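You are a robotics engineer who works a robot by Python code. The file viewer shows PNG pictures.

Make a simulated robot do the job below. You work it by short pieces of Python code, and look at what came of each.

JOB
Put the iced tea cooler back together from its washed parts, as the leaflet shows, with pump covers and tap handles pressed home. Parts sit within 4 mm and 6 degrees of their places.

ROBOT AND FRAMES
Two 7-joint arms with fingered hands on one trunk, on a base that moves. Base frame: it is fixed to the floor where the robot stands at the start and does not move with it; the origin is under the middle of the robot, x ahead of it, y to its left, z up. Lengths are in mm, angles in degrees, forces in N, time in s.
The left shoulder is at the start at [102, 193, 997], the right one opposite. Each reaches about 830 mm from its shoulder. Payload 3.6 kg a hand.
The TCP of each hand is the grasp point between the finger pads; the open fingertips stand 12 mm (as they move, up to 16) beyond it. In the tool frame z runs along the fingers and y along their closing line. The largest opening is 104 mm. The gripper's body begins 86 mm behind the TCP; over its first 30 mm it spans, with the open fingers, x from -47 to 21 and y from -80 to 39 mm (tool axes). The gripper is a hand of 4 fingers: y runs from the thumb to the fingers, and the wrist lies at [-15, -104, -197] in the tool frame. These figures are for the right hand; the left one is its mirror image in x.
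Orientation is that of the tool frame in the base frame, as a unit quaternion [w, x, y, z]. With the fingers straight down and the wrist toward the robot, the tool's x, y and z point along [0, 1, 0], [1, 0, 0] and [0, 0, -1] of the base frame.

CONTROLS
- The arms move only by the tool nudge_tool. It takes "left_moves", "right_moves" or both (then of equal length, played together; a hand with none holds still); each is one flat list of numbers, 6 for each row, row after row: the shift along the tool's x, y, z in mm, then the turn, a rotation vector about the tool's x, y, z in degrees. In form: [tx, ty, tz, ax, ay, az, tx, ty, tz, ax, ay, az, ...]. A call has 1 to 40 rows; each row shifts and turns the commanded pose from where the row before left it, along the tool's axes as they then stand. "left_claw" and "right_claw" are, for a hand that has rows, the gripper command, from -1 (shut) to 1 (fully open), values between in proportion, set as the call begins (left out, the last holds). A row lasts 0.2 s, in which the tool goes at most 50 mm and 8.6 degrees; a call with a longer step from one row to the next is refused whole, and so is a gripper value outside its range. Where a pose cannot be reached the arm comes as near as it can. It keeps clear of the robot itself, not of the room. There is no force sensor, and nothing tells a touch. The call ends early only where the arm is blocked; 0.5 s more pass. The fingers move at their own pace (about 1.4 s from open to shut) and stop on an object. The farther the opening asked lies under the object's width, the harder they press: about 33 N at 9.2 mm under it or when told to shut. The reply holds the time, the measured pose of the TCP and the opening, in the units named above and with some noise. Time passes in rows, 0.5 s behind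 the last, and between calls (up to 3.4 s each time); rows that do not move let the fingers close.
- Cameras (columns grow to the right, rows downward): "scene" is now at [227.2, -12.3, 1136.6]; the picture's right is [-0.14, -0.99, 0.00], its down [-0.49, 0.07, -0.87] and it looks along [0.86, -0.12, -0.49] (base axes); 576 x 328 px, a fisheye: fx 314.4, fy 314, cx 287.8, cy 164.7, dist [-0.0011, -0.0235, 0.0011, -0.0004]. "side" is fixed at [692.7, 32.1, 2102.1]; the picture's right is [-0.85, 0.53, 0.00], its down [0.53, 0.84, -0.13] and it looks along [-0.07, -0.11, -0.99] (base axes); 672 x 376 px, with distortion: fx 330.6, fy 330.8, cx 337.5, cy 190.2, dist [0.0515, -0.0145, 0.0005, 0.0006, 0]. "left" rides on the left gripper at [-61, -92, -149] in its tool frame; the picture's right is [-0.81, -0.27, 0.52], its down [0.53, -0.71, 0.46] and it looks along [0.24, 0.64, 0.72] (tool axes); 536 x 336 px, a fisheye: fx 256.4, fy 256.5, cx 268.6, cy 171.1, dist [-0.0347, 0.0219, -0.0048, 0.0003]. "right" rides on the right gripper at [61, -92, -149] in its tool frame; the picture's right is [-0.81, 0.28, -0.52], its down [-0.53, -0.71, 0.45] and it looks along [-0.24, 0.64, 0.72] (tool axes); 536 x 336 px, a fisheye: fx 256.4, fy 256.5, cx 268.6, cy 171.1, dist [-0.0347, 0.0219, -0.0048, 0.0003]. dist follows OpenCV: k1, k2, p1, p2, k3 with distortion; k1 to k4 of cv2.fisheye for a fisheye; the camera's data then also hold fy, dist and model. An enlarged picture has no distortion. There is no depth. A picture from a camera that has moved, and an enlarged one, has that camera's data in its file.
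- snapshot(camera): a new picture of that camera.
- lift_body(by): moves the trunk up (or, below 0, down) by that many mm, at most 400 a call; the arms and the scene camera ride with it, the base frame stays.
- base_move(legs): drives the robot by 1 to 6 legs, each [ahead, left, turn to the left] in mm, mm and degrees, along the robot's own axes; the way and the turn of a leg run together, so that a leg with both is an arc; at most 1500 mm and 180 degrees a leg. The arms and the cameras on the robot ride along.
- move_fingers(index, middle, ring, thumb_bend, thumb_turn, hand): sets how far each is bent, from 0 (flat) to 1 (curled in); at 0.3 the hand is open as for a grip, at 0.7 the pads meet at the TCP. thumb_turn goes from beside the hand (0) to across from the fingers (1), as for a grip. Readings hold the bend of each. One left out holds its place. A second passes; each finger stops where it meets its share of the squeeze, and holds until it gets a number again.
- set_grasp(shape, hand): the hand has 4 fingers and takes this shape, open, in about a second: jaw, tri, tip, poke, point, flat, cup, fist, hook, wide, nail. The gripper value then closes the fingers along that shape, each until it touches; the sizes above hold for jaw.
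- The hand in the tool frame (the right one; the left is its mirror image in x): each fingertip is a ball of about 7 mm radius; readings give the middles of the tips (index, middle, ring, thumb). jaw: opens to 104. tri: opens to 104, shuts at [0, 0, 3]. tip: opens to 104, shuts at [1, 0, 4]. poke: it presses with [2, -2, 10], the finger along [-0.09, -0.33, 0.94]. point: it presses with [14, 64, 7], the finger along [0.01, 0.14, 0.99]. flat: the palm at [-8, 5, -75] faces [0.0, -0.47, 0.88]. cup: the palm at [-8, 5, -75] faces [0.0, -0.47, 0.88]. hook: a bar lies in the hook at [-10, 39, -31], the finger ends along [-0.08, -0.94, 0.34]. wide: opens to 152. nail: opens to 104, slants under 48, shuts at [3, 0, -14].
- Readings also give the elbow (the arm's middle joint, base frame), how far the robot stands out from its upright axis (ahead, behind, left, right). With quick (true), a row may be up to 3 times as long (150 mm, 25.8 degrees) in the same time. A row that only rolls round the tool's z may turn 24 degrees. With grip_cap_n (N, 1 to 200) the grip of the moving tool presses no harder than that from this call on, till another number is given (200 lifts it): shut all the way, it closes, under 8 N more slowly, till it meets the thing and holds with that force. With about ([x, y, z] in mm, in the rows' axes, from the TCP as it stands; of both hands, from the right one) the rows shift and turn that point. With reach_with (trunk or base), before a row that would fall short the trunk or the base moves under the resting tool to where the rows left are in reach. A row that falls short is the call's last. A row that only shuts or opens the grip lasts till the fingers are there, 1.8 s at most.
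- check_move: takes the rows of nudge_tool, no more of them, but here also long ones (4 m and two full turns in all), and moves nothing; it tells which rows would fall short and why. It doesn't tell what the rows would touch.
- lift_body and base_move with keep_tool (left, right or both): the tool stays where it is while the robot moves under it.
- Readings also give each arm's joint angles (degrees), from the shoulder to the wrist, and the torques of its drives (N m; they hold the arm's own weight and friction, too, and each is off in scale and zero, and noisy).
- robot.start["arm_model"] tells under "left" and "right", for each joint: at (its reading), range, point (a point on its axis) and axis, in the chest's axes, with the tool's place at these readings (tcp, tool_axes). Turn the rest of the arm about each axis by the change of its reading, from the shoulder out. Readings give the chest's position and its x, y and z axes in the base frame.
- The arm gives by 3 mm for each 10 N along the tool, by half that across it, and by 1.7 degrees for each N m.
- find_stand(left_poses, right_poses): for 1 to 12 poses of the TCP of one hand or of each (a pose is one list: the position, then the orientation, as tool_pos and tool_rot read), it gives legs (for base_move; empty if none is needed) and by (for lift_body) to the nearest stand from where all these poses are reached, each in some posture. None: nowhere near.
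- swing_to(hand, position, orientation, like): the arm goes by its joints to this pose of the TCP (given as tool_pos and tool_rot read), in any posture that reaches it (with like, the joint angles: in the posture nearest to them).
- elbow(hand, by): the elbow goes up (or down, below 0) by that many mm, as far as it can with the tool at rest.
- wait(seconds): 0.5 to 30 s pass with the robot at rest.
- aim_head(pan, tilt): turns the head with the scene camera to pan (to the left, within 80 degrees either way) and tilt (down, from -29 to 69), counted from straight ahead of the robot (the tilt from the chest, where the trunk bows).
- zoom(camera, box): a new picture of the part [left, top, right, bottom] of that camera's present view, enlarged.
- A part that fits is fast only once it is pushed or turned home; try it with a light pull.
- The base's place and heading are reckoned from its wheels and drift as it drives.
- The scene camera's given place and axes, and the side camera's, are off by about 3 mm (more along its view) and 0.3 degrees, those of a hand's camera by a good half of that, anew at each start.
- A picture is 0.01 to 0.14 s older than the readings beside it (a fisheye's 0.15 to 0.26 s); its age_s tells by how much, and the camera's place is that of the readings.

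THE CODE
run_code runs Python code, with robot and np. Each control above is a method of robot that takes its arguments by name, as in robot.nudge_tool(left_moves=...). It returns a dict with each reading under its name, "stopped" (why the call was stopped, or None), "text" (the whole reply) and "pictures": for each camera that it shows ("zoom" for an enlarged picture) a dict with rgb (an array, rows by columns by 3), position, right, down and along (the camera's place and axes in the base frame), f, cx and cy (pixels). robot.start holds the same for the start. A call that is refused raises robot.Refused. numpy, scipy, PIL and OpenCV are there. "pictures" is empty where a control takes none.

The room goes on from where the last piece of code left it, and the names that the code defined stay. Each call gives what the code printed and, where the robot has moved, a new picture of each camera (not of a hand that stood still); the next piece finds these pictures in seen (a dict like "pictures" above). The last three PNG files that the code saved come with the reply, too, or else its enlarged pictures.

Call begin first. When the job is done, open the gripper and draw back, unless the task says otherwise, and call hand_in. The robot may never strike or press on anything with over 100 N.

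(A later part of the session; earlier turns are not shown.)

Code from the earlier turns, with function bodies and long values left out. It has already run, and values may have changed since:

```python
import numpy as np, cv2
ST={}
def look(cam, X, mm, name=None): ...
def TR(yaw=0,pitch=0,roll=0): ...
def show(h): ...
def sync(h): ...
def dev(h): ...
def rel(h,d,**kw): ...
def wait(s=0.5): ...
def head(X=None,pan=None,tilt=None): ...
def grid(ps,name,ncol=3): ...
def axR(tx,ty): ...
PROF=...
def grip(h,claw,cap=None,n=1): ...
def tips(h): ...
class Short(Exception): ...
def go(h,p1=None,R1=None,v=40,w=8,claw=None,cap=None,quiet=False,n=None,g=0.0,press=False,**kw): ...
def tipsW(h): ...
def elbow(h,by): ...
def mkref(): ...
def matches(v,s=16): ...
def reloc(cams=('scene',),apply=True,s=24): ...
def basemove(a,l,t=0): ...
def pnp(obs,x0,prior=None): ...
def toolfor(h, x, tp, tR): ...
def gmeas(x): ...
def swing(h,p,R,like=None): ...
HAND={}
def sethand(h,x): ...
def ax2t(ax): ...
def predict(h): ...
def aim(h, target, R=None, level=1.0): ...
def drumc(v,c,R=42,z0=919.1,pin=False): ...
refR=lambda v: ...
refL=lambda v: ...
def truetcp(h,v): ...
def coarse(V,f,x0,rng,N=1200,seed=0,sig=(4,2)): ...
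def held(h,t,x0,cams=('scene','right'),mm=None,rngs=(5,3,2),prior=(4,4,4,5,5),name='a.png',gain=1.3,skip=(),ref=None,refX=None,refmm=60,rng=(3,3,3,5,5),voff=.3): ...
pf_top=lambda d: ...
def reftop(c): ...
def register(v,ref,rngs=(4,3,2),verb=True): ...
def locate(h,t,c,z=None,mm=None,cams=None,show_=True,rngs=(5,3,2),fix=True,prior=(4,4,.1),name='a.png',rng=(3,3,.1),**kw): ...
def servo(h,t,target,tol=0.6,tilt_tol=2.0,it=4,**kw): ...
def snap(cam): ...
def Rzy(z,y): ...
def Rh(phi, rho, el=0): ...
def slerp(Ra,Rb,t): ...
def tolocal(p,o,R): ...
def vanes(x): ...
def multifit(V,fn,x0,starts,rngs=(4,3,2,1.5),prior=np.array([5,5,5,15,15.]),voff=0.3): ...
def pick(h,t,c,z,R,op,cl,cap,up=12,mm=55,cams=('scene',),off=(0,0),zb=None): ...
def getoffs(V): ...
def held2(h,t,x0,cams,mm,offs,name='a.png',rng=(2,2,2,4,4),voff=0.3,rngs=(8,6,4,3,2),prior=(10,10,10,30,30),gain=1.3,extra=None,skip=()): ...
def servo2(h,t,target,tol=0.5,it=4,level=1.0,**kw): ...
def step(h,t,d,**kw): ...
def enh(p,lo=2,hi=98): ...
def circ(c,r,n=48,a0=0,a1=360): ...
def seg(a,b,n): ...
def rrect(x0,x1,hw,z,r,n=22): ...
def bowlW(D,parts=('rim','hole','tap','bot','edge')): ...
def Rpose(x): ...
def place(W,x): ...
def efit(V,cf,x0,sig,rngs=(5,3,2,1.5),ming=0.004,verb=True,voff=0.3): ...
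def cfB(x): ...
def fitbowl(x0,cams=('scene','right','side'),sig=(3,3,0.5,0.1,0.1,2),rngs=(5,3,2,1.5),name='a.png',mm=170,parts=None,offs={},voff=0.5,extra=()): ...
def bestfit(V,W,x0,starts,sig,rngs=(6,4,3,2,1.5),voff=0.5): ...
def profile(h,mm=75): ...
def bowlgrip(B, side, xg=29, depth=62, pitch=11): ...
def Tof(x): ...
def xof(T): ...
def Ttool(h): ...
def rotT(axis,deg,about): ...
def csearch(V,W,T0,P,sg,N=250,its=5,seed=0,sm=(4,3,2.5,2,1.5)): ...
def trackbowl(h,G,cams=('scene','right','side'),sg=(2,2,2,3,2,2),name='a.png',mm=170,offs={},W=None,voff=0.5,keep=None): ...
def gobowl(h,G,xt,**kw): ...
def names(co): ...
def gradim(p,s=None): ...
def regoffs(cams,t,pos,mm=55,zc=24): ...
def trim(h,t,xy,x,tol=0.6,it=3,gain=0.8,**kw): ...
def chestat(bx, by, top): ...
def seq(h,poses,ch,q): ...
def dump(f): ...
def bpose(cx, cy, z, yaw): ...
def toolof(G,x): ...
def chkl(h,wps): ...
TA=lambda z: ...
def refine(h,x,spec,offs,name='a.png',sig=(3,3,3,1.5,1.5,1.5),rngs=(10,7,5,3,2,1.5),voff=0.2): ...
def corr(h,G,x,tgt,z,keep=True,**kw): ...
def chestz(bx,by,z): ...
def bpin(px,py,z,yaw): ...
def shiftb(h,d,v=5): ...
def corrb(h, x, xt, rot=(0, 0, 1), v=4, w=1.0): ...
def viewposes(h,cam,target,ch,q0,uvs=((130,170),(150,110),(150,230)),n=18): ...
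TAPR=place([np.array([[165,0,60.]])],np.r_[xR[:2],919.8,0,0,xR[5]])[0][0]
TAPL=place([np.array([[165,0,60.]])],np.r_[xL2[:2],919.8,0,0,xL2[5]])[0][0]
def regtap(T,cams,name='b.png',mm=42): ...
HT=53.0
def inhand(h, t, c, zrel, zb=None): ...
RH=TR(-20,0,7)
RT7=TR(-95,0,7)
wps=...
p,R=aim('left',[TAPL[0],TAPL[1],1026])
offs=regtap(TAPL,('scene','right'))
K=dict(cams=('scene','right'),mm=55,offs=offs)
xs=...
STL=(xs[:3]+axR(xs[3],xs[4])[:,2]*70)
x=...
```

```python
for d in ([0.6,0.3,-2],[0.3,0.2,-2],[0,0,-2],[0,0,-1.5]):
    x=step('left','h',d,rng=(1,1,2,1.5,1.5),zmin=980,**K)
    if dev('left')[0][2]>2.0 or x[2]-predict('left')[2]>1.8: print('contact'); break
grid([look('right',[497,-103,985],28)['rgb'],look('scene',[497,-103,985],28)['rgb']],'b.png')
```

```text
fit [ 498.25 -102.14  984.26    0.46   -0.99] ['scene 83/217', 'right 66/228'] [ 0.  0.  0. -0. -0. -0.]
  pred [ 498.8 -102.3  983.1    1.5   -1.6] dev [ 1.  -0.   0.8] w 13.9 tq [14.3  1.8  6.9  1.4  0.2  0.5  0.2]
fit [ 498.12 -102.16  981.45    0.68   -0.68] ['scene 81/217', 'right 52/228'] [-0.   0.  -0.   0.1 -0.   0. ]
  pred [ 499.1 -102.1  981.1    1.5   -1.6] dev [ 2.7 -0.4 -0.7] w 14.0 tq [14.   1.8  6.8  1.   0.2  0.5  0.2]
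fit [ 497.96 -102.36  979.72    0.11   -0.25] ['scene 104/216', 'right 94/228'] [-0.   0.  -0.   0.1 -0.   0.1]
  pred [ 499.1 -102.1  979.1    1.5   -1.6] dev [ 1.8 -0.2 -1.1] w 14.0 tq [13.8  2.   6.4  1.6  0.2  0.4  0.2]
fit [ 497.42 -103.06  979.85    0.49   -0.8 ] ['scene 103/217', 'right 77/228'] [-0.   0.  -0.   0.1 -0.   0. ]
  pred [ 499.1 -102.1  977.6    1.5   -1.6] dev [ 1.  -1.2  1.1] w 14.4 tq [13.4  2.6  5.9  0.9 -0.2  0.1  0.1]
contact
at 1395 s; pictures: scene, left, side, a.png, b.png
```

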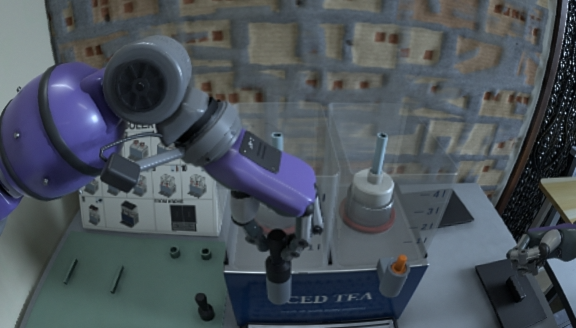

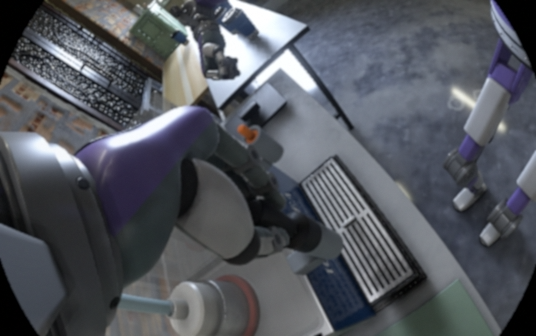

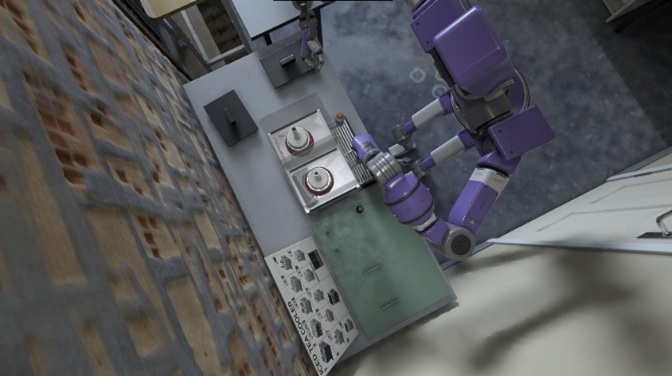

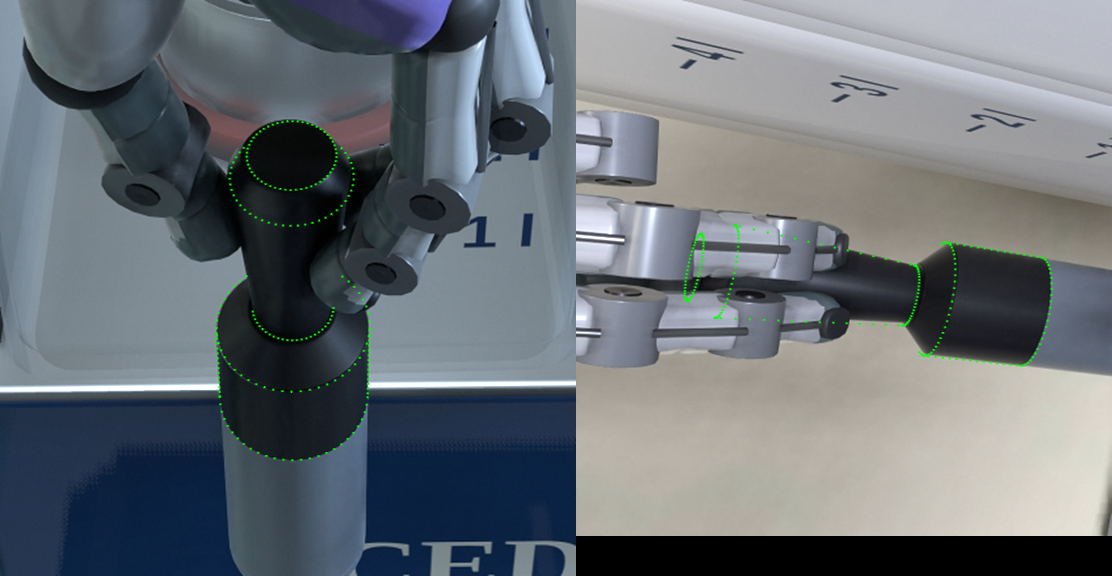

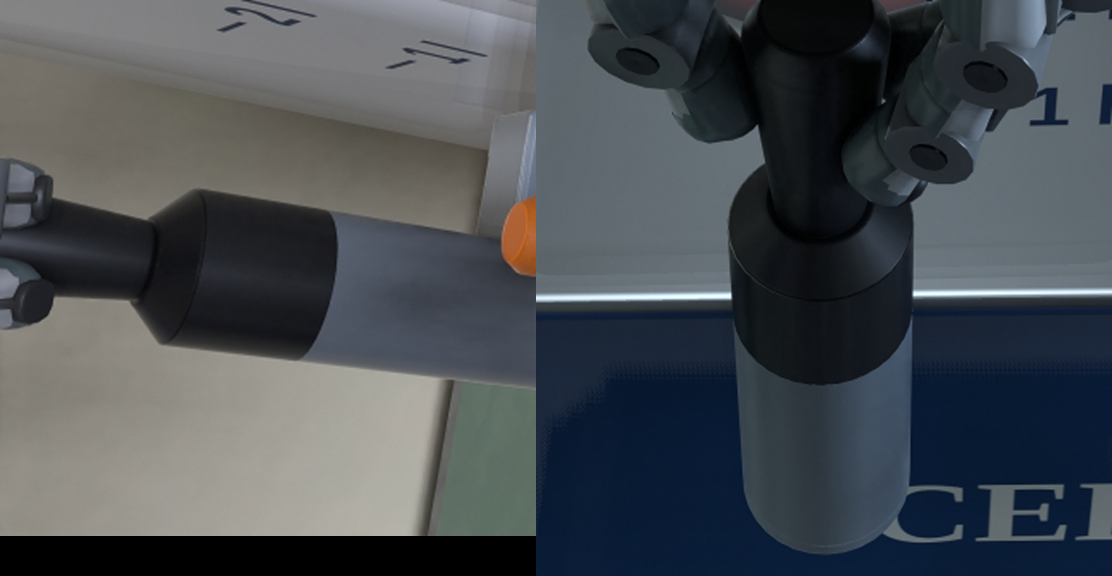

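```python
rel('left',[0,0,1.5],v=1,quiet=True,press=True)
grip('left',-0.3,12,6)
rel('left',[0,0,45],v=6,quiet=True)
rel('left',[-50,0,15],v=12,quiet=True); wait(0.5)
x,V=held2('left','h',[TAPL[0],TAPL[1],979.8,0,0],**K)
sync('left')
RH2=TR(-10,0,6)
wps=[(np.array([430,-20,1100.]),TR(-75,0,7)),(np.array([450,130,1050.]),TR(-40,0,7)),(np.array([545,120,930.]),RH2),(np.array([560,75,870.]),RH2)]
print(chkl('left',wps+[(np.array([562,48,835.]),RH2),(np.array([562,48,784.]),RH2)]))
for p,R in wps: go('left',p,R,v=30,w=7,quiet=True)
show('left')
head(pan=20,tilt=45); wait(0.5)
x1=locate('left','h',(562.6,48.5),cams=('scene','left'),fix=False,name='b.png')
```

```text
fit [ 497.82 -102.95  979.08    0.01   -0.05] ['scene 114/216', 'right 76/228'] [-0.   0.  -0.   0.1 -0.   0.1]
every row is in reach
left p [558.5  75.  868.5] ypr [-10.05   0.09   5.96] w 36.5 elb [ 307.  336. 1086.] q [86, 60, -76, 126, 35, -72, 59]
fit [562.53  49.08 725.69] ['scene 89/222', 'left 103/222'] [ 0.  -0.   0.  -0.2  0.3  0.3]
 true-cmd [-1.3 -0.6  0.4] read-cmd [-1.3  0.  -1.3]
at 1410 s; pictures: scene, left, side, a.png, b.png
```

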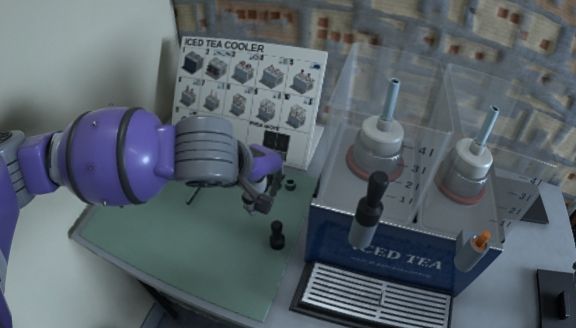

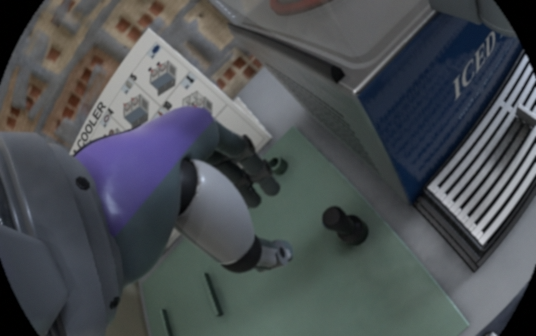

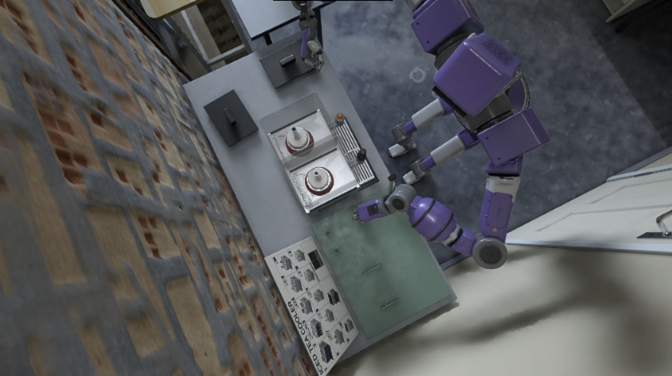

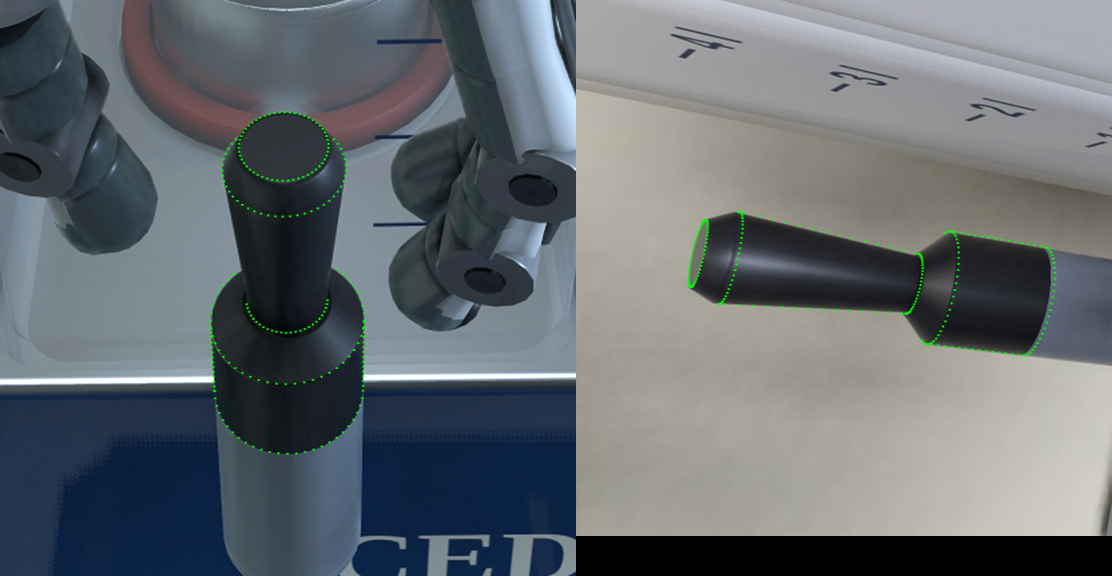

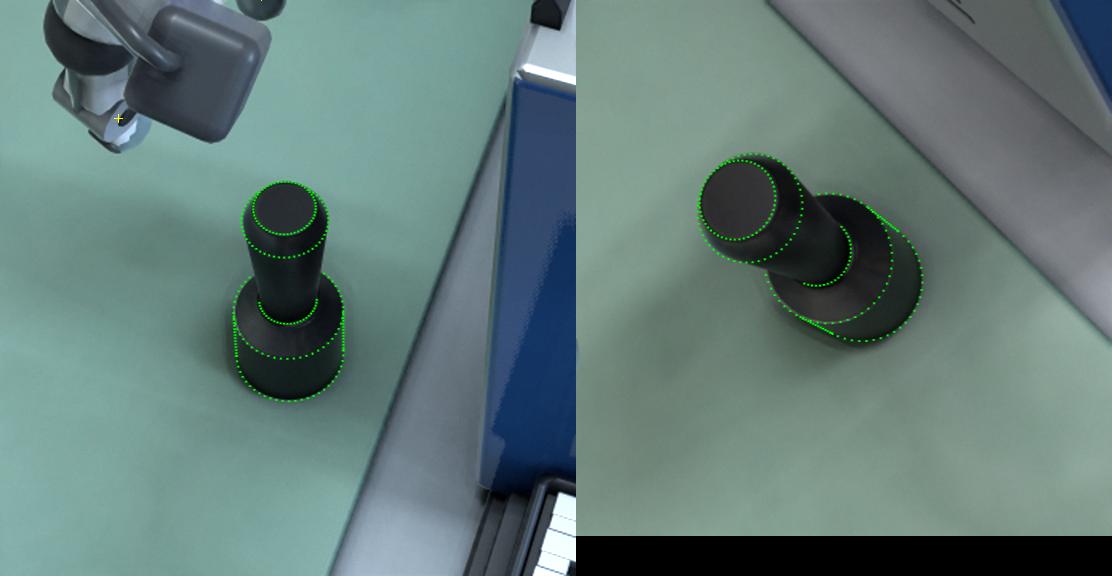

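```python
go('left',[563,49.3,825],RH2,v=10,quiet=True)
go('left',[563,49.3,785],RH2,v=4,quiet=True,press=True); wait(0.6)
d=inhand('left','h',(562.5,49.1),55)
print(tips('left').round(1).tolist()); show('left')
```

```text
fit [561.92  48.67 725.7 ] ['left 37/214'] []
stem - tcp world [-1.   0.3 -2.9] tool [-0.2 -1.   2.9]
[[-9.2, 26.0, 4.2], [9.2, 24.7, 3.1], [24.6, -6.6, -54.9], [0.3, -26.4, 3.3]]
left p [561.4  49.7 785.1] ypr [-10.06  -0.19   5.75] w 36.5 elb [ 323.  309. 1045.] q [78, 52, -81, 117, 22, -67, 64]
at 1415 s; pictures: scene, left, side, b.png
```

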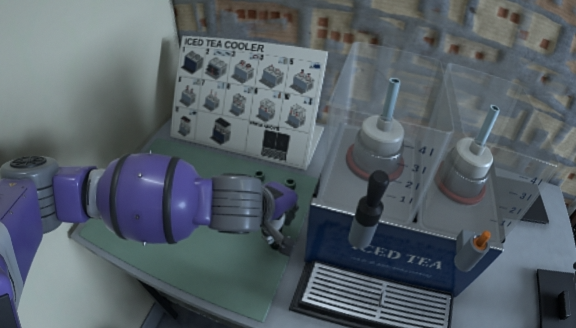

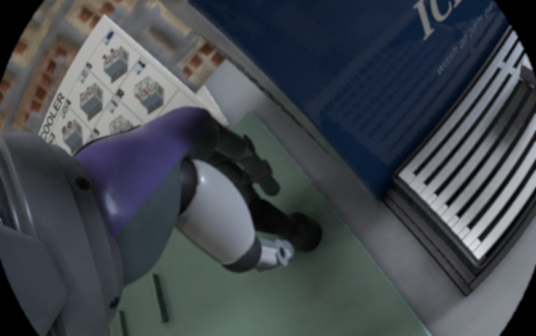

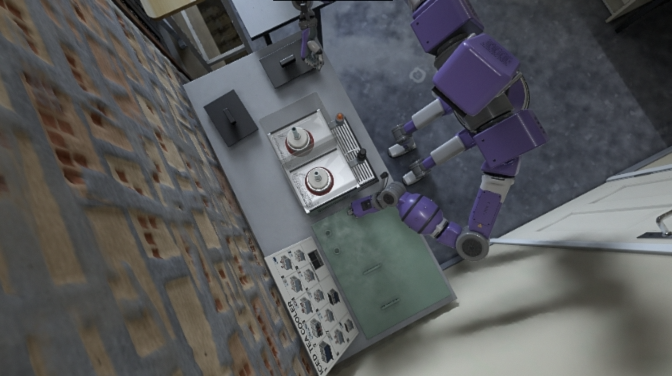

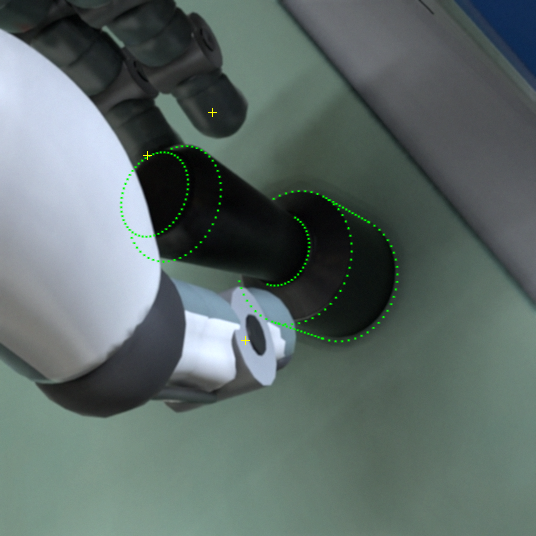

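```python
grip('left',-1,12,6); print(tips('left').round(1).tolist())
rel('left',[0,0,12],v=4,quiet=True); wait(0.5)
print(tips('left').round(1).tolist())
HAND['left']=(np.array([-5.9,-0.5,60.5]),RH2.T@np.array([0,0,1.]))
tp_=tips('left')
assert abs(tp_[0,1]-tp_[1,1])<4 and tp_[0,1]>8
wps=[(np.array([560,75,870.]),RH2),(np.array([545,120,930.]),RH2),(np.array([450,130,1070.]),TR(-40,0,6)),(np.array([430,-20,1135.]),TR(-75,0,6)),(np.array([440,-263,1130.]),TR(-95,0,6)),(np.array([465,-263,1100.]),TR(-95,0,6))]
print(chkl('left',wps))
for p,R in wps: go('left',p,R,v=22,w=5,quiet=True)
show('left')
head(pan=-18,tilt=35); wait(0.6)
offs=regtap(TAPR,('scene','right'))
K=dict(cams=('scene','right'),mm=55,offs=offs)
print(predict('left').round(1))
x,V=held2('left','h',predict('left'),rng=(4,4,3,4,4),**K); sethand('left',x)
```

```text
[[-9.1, 12.3, 4.6], [8.8, 13.2, 4.4], [25.7, -6.5, -64.6], [0.0, -16.3, 2.7]]
[[-9.1, 12.3, 4.6], [8.8, 13.2, 4.4], [25.5, -5.8, -65.1], [0.0, -16.3, 2.7]]
every row is in reach
left p [ 466.  -262.6 1102.3] ypr [-94.81  -0.16   5.77] w 14.1 elb [ 459.  114. 1200.] q [119, 11, -70, 103, 92, -72, -3]
fit [ 499.47 -261.86  927.33    0.      0.  ] ['scene 131/217'] []
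fit [ 497.85 -262.57  925.8    -0.     -0.  ] ['right 90/197'] []
{'scene': array([ 0.09, -0.71,  0.32]), 'right': array([2.37, 0.12, 0.81])}
[ 465.5 -262.5 1039.2   -0.     0. ]
fit [ 470.93 -262.56 1042.32    1.25   -2.  ] ['scene 110/239', 'right 85/226'] [-0.  -0.  -0.   0.1  0.   0.1]
at 1432 s; pictures: scene, left, side, b.png, a.png
```

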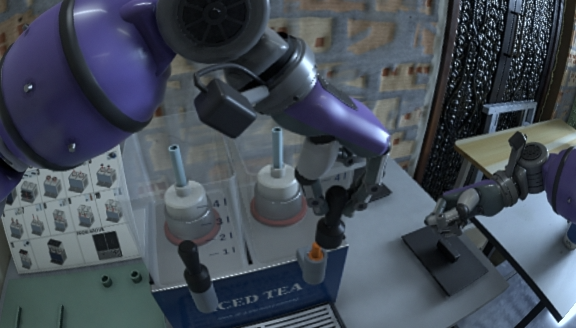

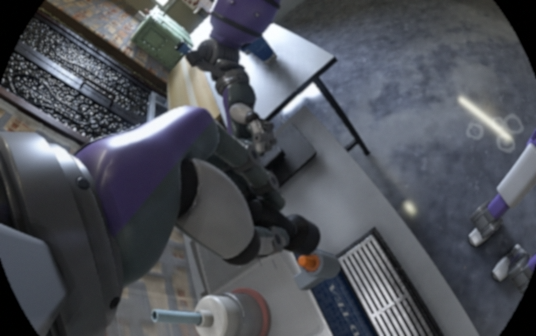

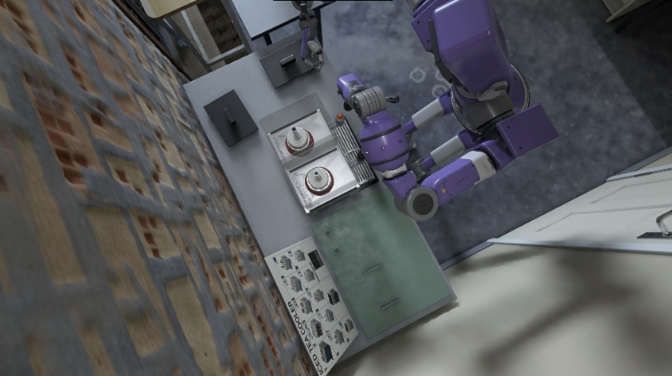

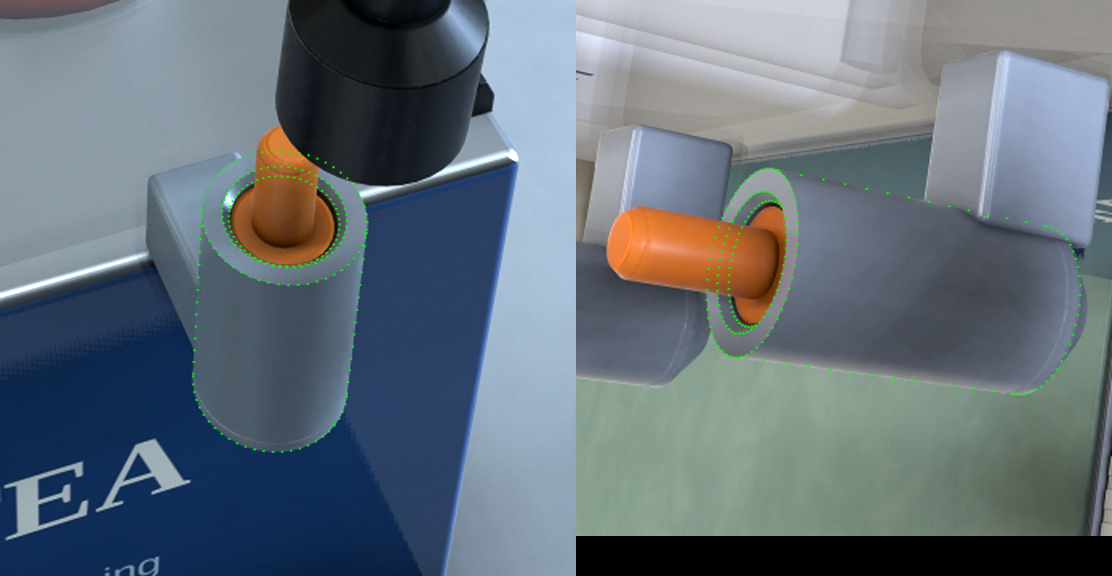

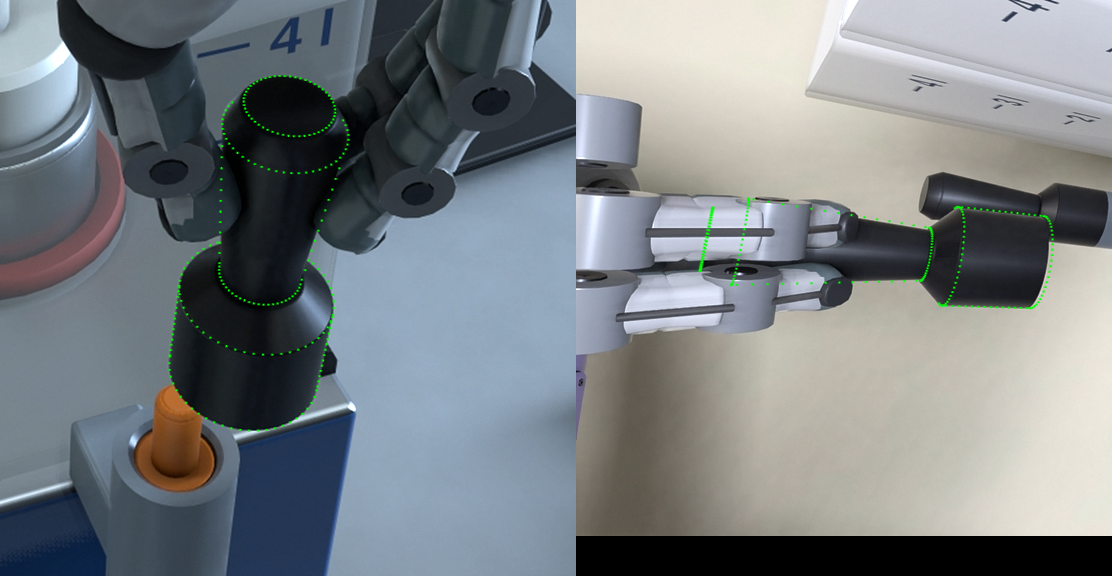

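```python
p,R=aim('left',[TAPR[0],TAPR[1],1030],level=0.8)
go('left',p,R,v=8,w=2); wait(0.5)
xs,V=held2('left','pistop',[TAPR[0],TAPR[1],929,0,0],cams=('scene','right'),mm=35,offs=offs,rng=(1,1,.1,0.1,0.1),prior=(2,2,.3,1,1),name='c.png')
STR=(xs[:3]+axR(xs[3],xs[4])[:,2]*70); print(STR)
x,V=held2('left','h',predict('left'),**K); sethand('left',x)
rel('left',[STR[0]-x[0],STR[1]-x[1],1004.5-x[2]],v=3,quiet=True); wait(0.5)
x,V=held2('left','h',predict('left'),**K); sethand('left',x)
x=trim('left','h',STR,x,tol=0.8,it=2,**K)
```

```text
left p [ 496.7 -262.6 1088.8] ypr [-94.95  -1.08   4.47] w 14.1 elb [ 463.  111. 1185.] q [116, 11, -70, 97, 93, -72, -10]
   dev [ 0.8 -0.3  1. ] [0.05 0.01 0.03]
fit [ 500.08 -262.15  928.9     0.43    0.15] ['scene 100/237', 'right 68/216'] [-0.  -0.  -0.   0.2  0.1  0.2]
[ 500.26 -262.67  998.9 ]
fit [ 498.49 -263.2  1029.6     0.24   -0.76] ['scene 110/243', 'right 79/226'] [-0.   0.  -0.   0.2 -0.1  0.1]
fit [ 500.   -263.05 1003.82    0.15   -1.46] ['scene 101/234', 'right 65/228'] [-0.   0.  -0.   0.1 -0.   0. ]
at 1436 s; pictures: scene, left, side, c.png, a.png
```

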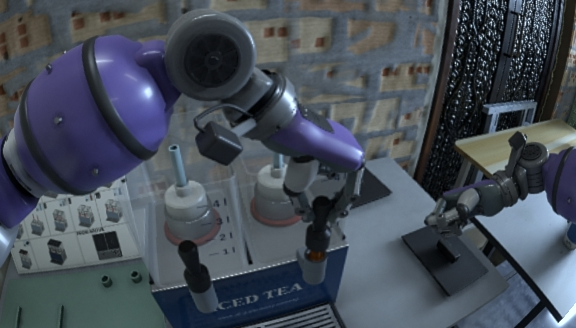

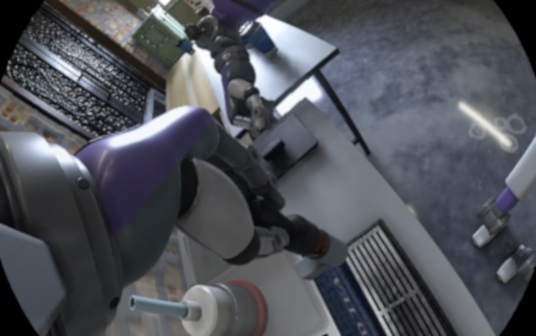

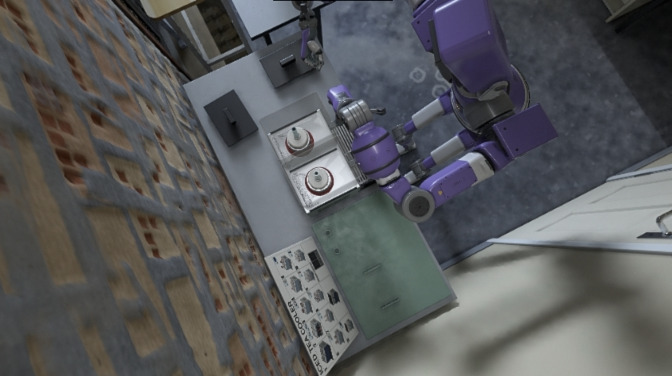

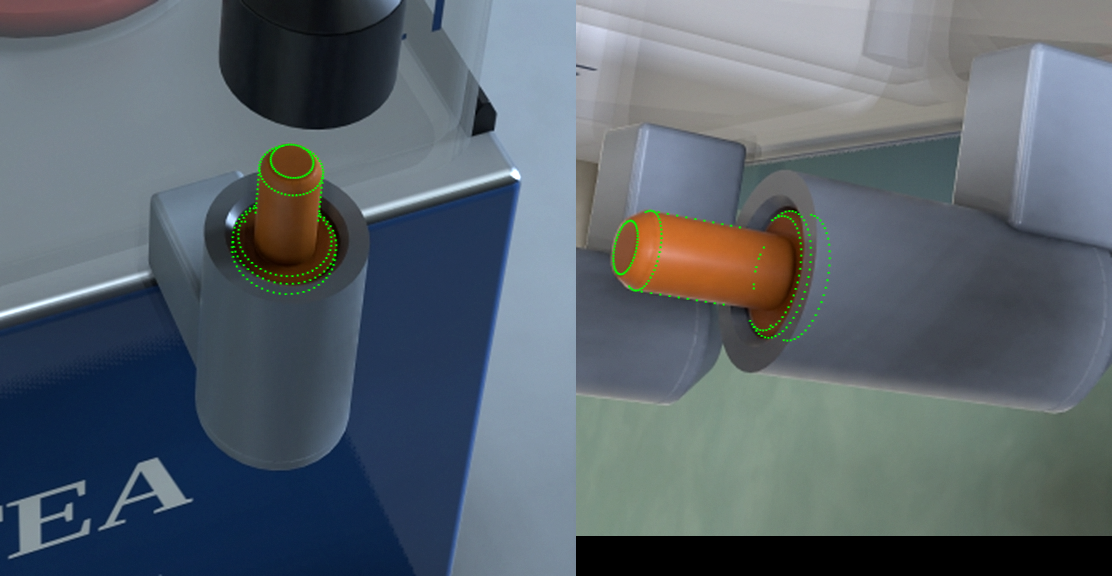

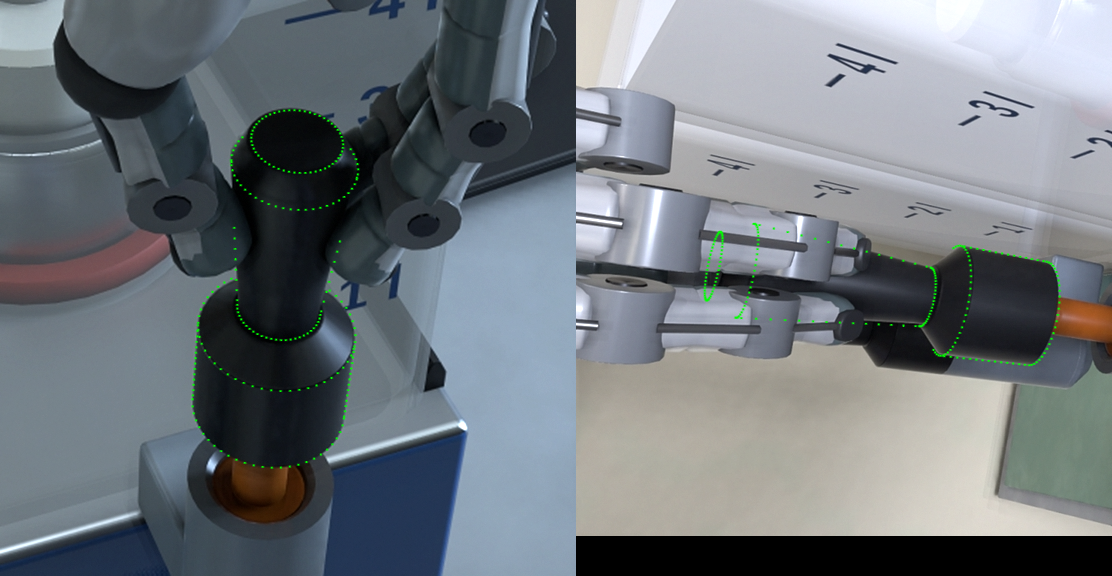

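```python
for d in ([0,0,-6],[0.3,0.1,-6],[0.3,0.1,-6],[0.3,0,-4],[0.2,0,-2.2],[0,0,-1.5]):
    x=step('left','h',d,rng=(1,1,2,1.5,1.5),zmin=979.8,**K)
    if dev('left')[0][2]>3.3 or x[2]-predict('left')[2]>1.8: print('contact'); break
grid([look('right',[500,-263,985],28)['rgb'],look('scene',[500,-263,985],28)['rgb'],look('right',[520,-263,1070],70)['rgb']],'b.png')
```

```text
fit [ 500.09 -263.03  998.28    0.38   -1.39] ['scene 101/232', 'right 56/228'] [-0.  0. -0.  0. -0.  0.]
  pred [ 500.  -263.   997.8    0.2   -1.5] dev [-0.5 -1.6 -0. ] w 14.8 tq [15.8  1.1  7.3  1.4  0.2  0.6  0.2]
fit [ 500.97 -262.24  991.71    0.45   -1.27] ['scene 91/228', 'right 78/230'] [-0.  0. -0.  0. -0.  0.]
  pred [ 500.3 -262.9  991.8    0.2   -1.5] dev [ 2.  -0.4  0.9] w 14.8 tq [15.6  1.1  7.4  1.8  0.2  0.6  0.2]
fit [ 500.82 -263.34  985.6     0.53   -1.08] ['scene 86/229', 'right 75/230'] [ 0.  0.  0. -0. -0. -0.]
  pred [ 500.6 -262.8  985.8    0.2   -1.5] dev [ 0.3 -2.4 -0.1] w 14.8 tq [15.8  0.9  7.6  1.6  0.2  0.6  0.2]
fit [ 500.82 -263.26  980.86    0.71   -0.04] ['scene 93/230', 'right 81/232'] [-0.  0. -0.  0. -0.  0.]
  pred [ 500.9 -262.8  981.8    0.2   -1.5] dev [ 0.  -1.8 -0.7] w 14.8 tq [15.7  0.8  7.6  1.8  0.1  0.6  0.2]
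fit [ 500.96 -262.78  979.5    -0.16   -0.77] ['scene 80/224', 'right 78/230'] [ 0.   0.   0.  -0.1 -0.  -0.1]
  pred [ 501.1 -262.8  979.6    0.2   -1.5] dev [ 0.2 -0.3 -1.1] w 14.8 tq [15.4  0.7  6.8  1.3  0.2  0.5  0.2]
fit [ 500.51 -262.64  979.03    0.28    0.46] ['scene 113/230', 'right 79/232'] [ 0. -0.  0. -0.  0. -0.]
  pred [ 501.1 -262.8  978.1    0.2   -1.5] dev [-0.7 -0.5  1.1] w 14.4 tq [14.5  2.   6.5  1.7 -0.1  0.4  0.1]
at 1447 s; pictures: scene, left, side, a.png, b.png
```

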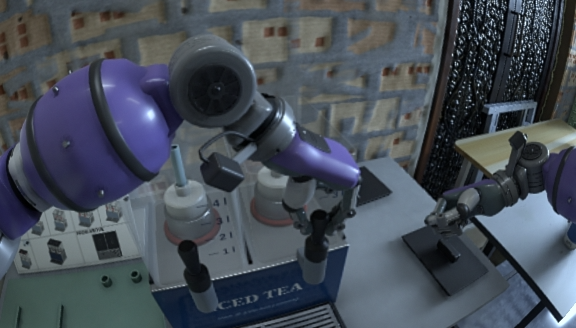

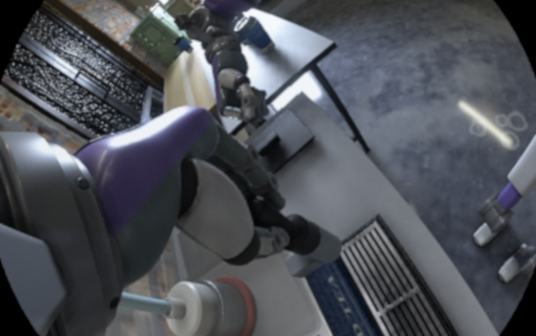

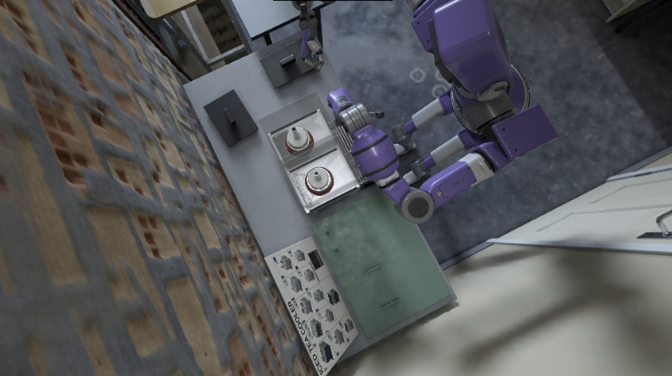

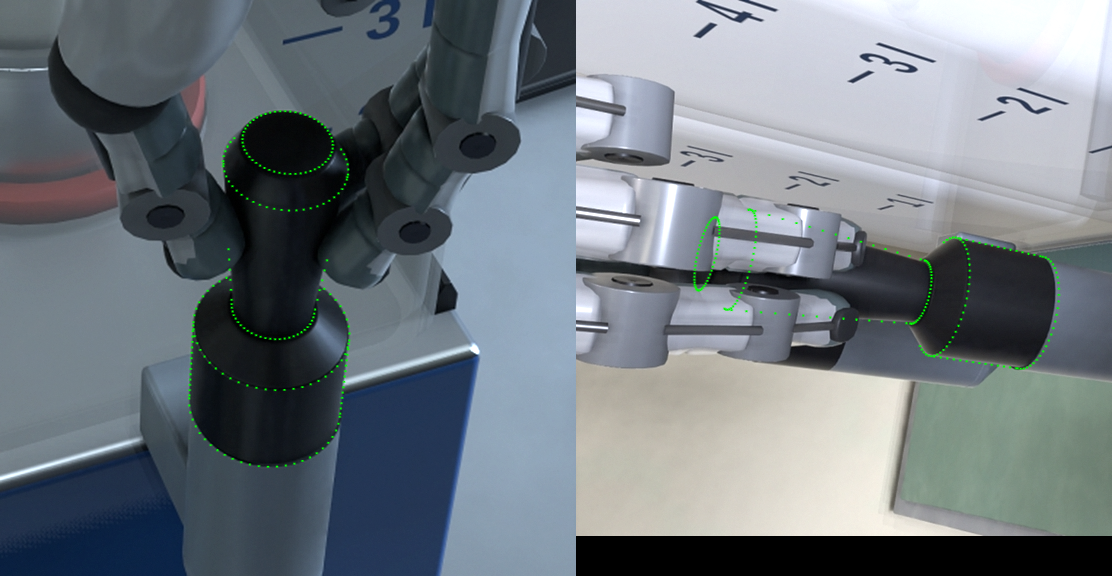

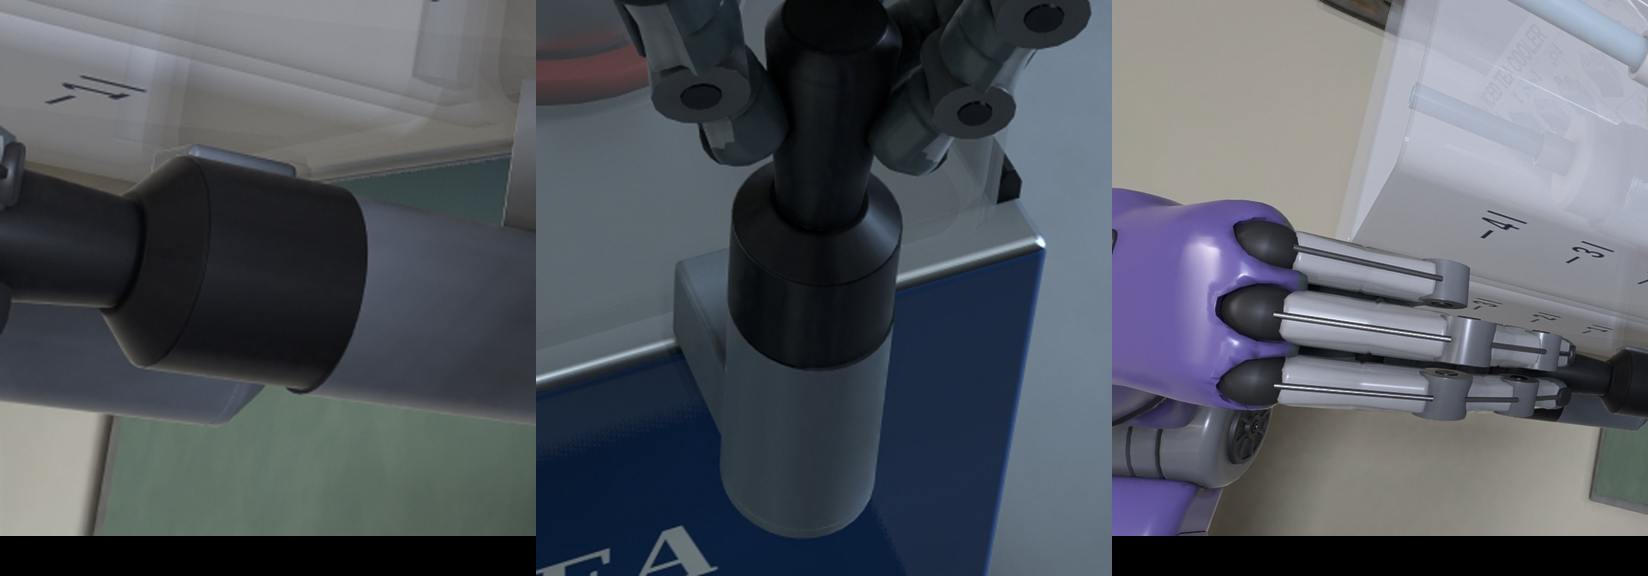

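```python
def tapz(T,cn='right'):
    pos=np.array(T)-[0,0,HT]
    p=dict(look(cn,pos+[0,0,HT-15],42)); p['position']=np.array(p['position'])+offs.get(cn,0); return p
def shiftpx(a,b,box):
    import cv2
    g=lambda p:cv2.cvtColor(p['rgb'],cv2.COLOR_RGB2GRAY).astype(np.float32)[box[1]:box[3],box[0]:box[2]]
    A,B=g(a),g(b); w=cv2.createHanningWindow(A.shape[::-1],cv2.CV_32F)
    return np.round(cv2.phaseCorrelate(cv2.GaussianBlur(A,(0,0),1),cv2.GaussianBlur(B,(0,0),1),w)[0],1)
def zoombox(cam,box):
    r=robot.zoom(camera=cam,box=box); return r['pictures']['zoom']
rel('left',[0,0,1.0],v=1,quiet=True,press=True)
grip('left',-1,26,5); wait(0.5)
BX=[30,10,230,210]
z0=zoombox('right',BX); ims=[z0['rgb']]
print('dev',dev('left')[0].round(1),np.round(ST['left_joint torques'],1),tips('left').round(1).tolist())
for k in range(2):
    rel('left',[0,0,-1.8],v=1,quiet=True,press=True); wait(0.5)
    z1=zoombox('right',BX); ims.append(z1['rgb'])
    print('dev',dev('left')[0].round(1),np.round(ST['left_joint torques'],1),'shift',shiftpx(z0,z1,(120,200,300,380)),shiftpx(z0,z1,(380,330,480,430)))
grid(ims,'a.png')
```

```text
dev [ 0.8 -1.9 -0.7] [15.6  0.3  7.1  2.4  0.6  0.5  0.2] [[-8.9, 10.5, 4.2], [5.3, 11.9, 2.9], [25.1, -4.0, -64.8], [-1.4, -16.6, 2.7]]
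dev [ 0.3 -1.1  0.9] [14.3 -0.2  5.9  1.9  0.2  0.6  0.2] shift [-0.  -0.2] [ 0.1 -0.2]
left p [ 496.6 -263.2 1037.6] ypr [-95.07  -1.08   4.48] w 10.8 elb [ 458.  120. 1156.] q [112, 12, -74, 99, 89, -67, -11]
   dev [-2.2 -1.7  3.2] [ 0.06  0.01 -0.08]
dev [-0.6 -1.5  3.9] [13.3  0.5  4.8  1.  -0.3  0.4  0.2] shift [ 0.3 -0.3] [ 0.2 -0.3]
at 1451 s; pictures: scene, left, side, a.png
```

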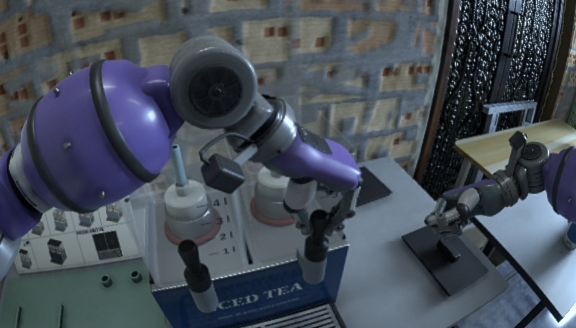

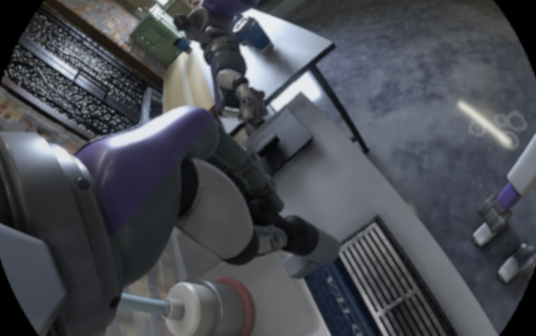

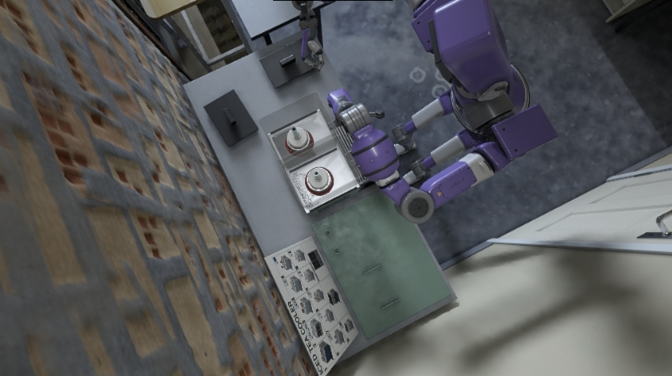

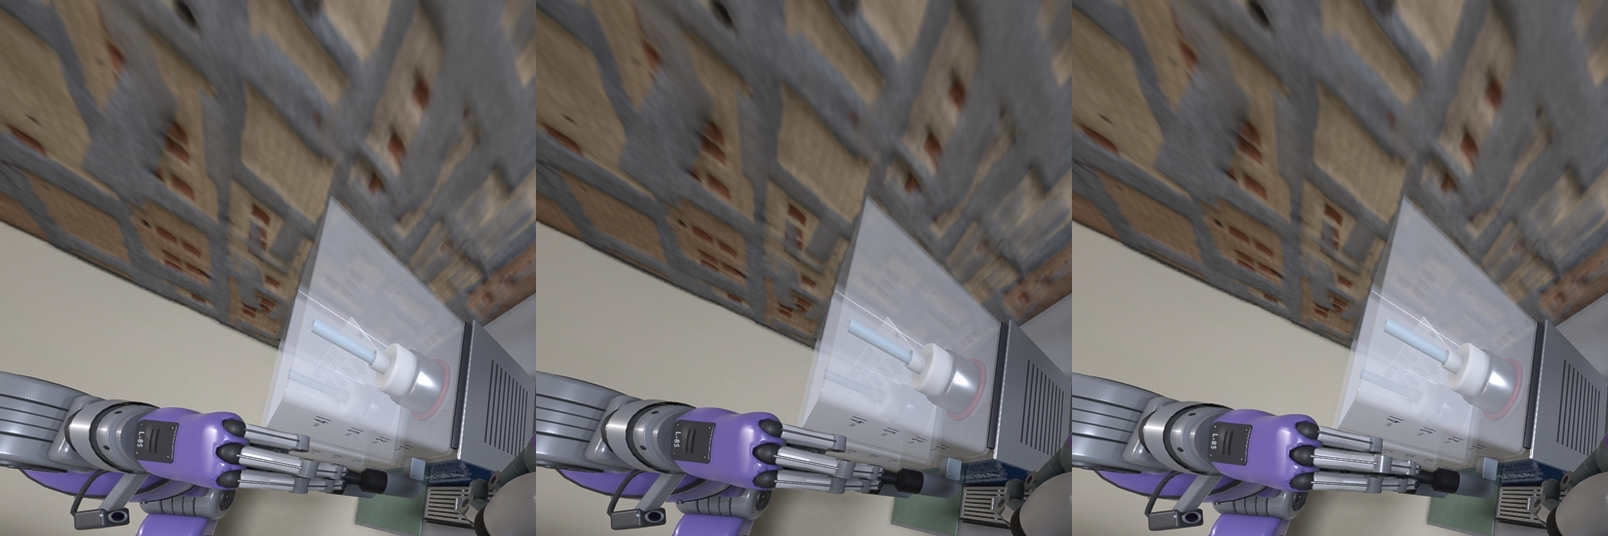

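```python
BX=[118,28,178,88]
def mon():
    return look('right',[754,-333,1096.5],25),look('right',[500,-263,960],45)
def cornerpx(p):
    return p
m0=mon(); ims=[enh(m0[0],1,99)['rgb'],m0[1]['rgb']]
def resample(a,b):
    # b seen in a's picture frame (same camera place): pure homography
    import cv2
    def Km(p): return np.array([[p['f'],0,p['cx']],[0,p.get('fy',p['f']),p['cy']],[0,0,1]])
    Ra=np.array([a['right'],a['down'],a['along']]); Rb=np.array([b['right'],b['down'],b['along']])
    H=Km(a)@Ra@Rb.T@np.linalg.inv(Km(b))
    return dict(a,rgb=cv2.warpPerspective(b['rgb'],H,a['rgb'].shape[1::-1]))
for k in range(2):
    rel('left',[0,0,-1.5],v=1,quiet=True,press=True); wait(0.5)
    m1=mon(); ims+=[enh(m1[0],1,99)['rgb'],m1[1]['rgb']]
    print('dev',dev('left')[0].round(1),np.round(ST['left_joint torques'],1),tips('left')[[0,1,3]].round(1).tolist())
grid(ims[0::2]+ims[1::2],'a.png',3)
```

```text
Traceback (most recent call last):
  File "code263", line 6, in <module>
    m0=mon(); ims=[enh(m0[0],1,99)['rgb'],m0[1]['rgb']]
  File "code263", line 3, in mon
    return look('right',[754,-333,1096.5],25),look('right',[500,-263,960],45)
           ~~~~^^^^^^^^^^^^^^^^^^^^^^^^^^^^^^
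Refused: -30 is not a number from 0 to 336
at 1451 s; pictures: none, as the robot has not moved
```

```python
def mon():
    return look('right',[548,-333,1090],25),look('right',[735,-334,935],25),look('right',[500,-263,960],40)
ims=[[enh(p,1,99)['rgb'] for p in mon()]]
for k in range(2):
    rel('left',[0,0,-1.5],v=1,quiet=True,press=True); wait(0.5)
    ims.append([enh(p,1,99)['rgb'] for p in mon()])
    print('dev',dev('left')[0].round(1),np.round(ST['left_joint torques'],1),tips('left')[[0,1,3]].round(1).tolist())
grid(sum(ims,[]),'a.png',3)
```

```text
left p [ 498.  -263.  1038.2] ypr [-94.96  -1.18   4.6 ] w 10.9 elb [ 458.  120. 1156.] q [112, 12, -74, 99, 89, -67, -11]
   dev [-0.7 -1.4  5.3] [-0.06 -0.1   0.03]
dev [-0.7 -1.5  5.3] [12.7  0.6  4.   1.2 -0.2  0.2  0.1] [[-7.7, 9.9, 3.4], [8.7, 12.2, 2.8], [0.8, -16.2, 2.0]]
left p [ 498.  -263.1 1038.1] ypr [-94.96  -1.3    4.61] w 10.6 elb [ 458.  120. 1156.] q [112, 12, -74, 99, 89, -67, -11]
   dev [-0.7 -1.5  6.7] [-0.18 -0.11  0.02]
dev [-0.7 -1.4  6.7] [12.4  0.8  3.3  1.3 -0.2  0.   0.2] [[-7.7, 9.9, 3.4], [8.7, 12.2, 2.8], [0.8, -16.2, 2.0]]
at 1453 s; pictures: scene, side, a.png
```

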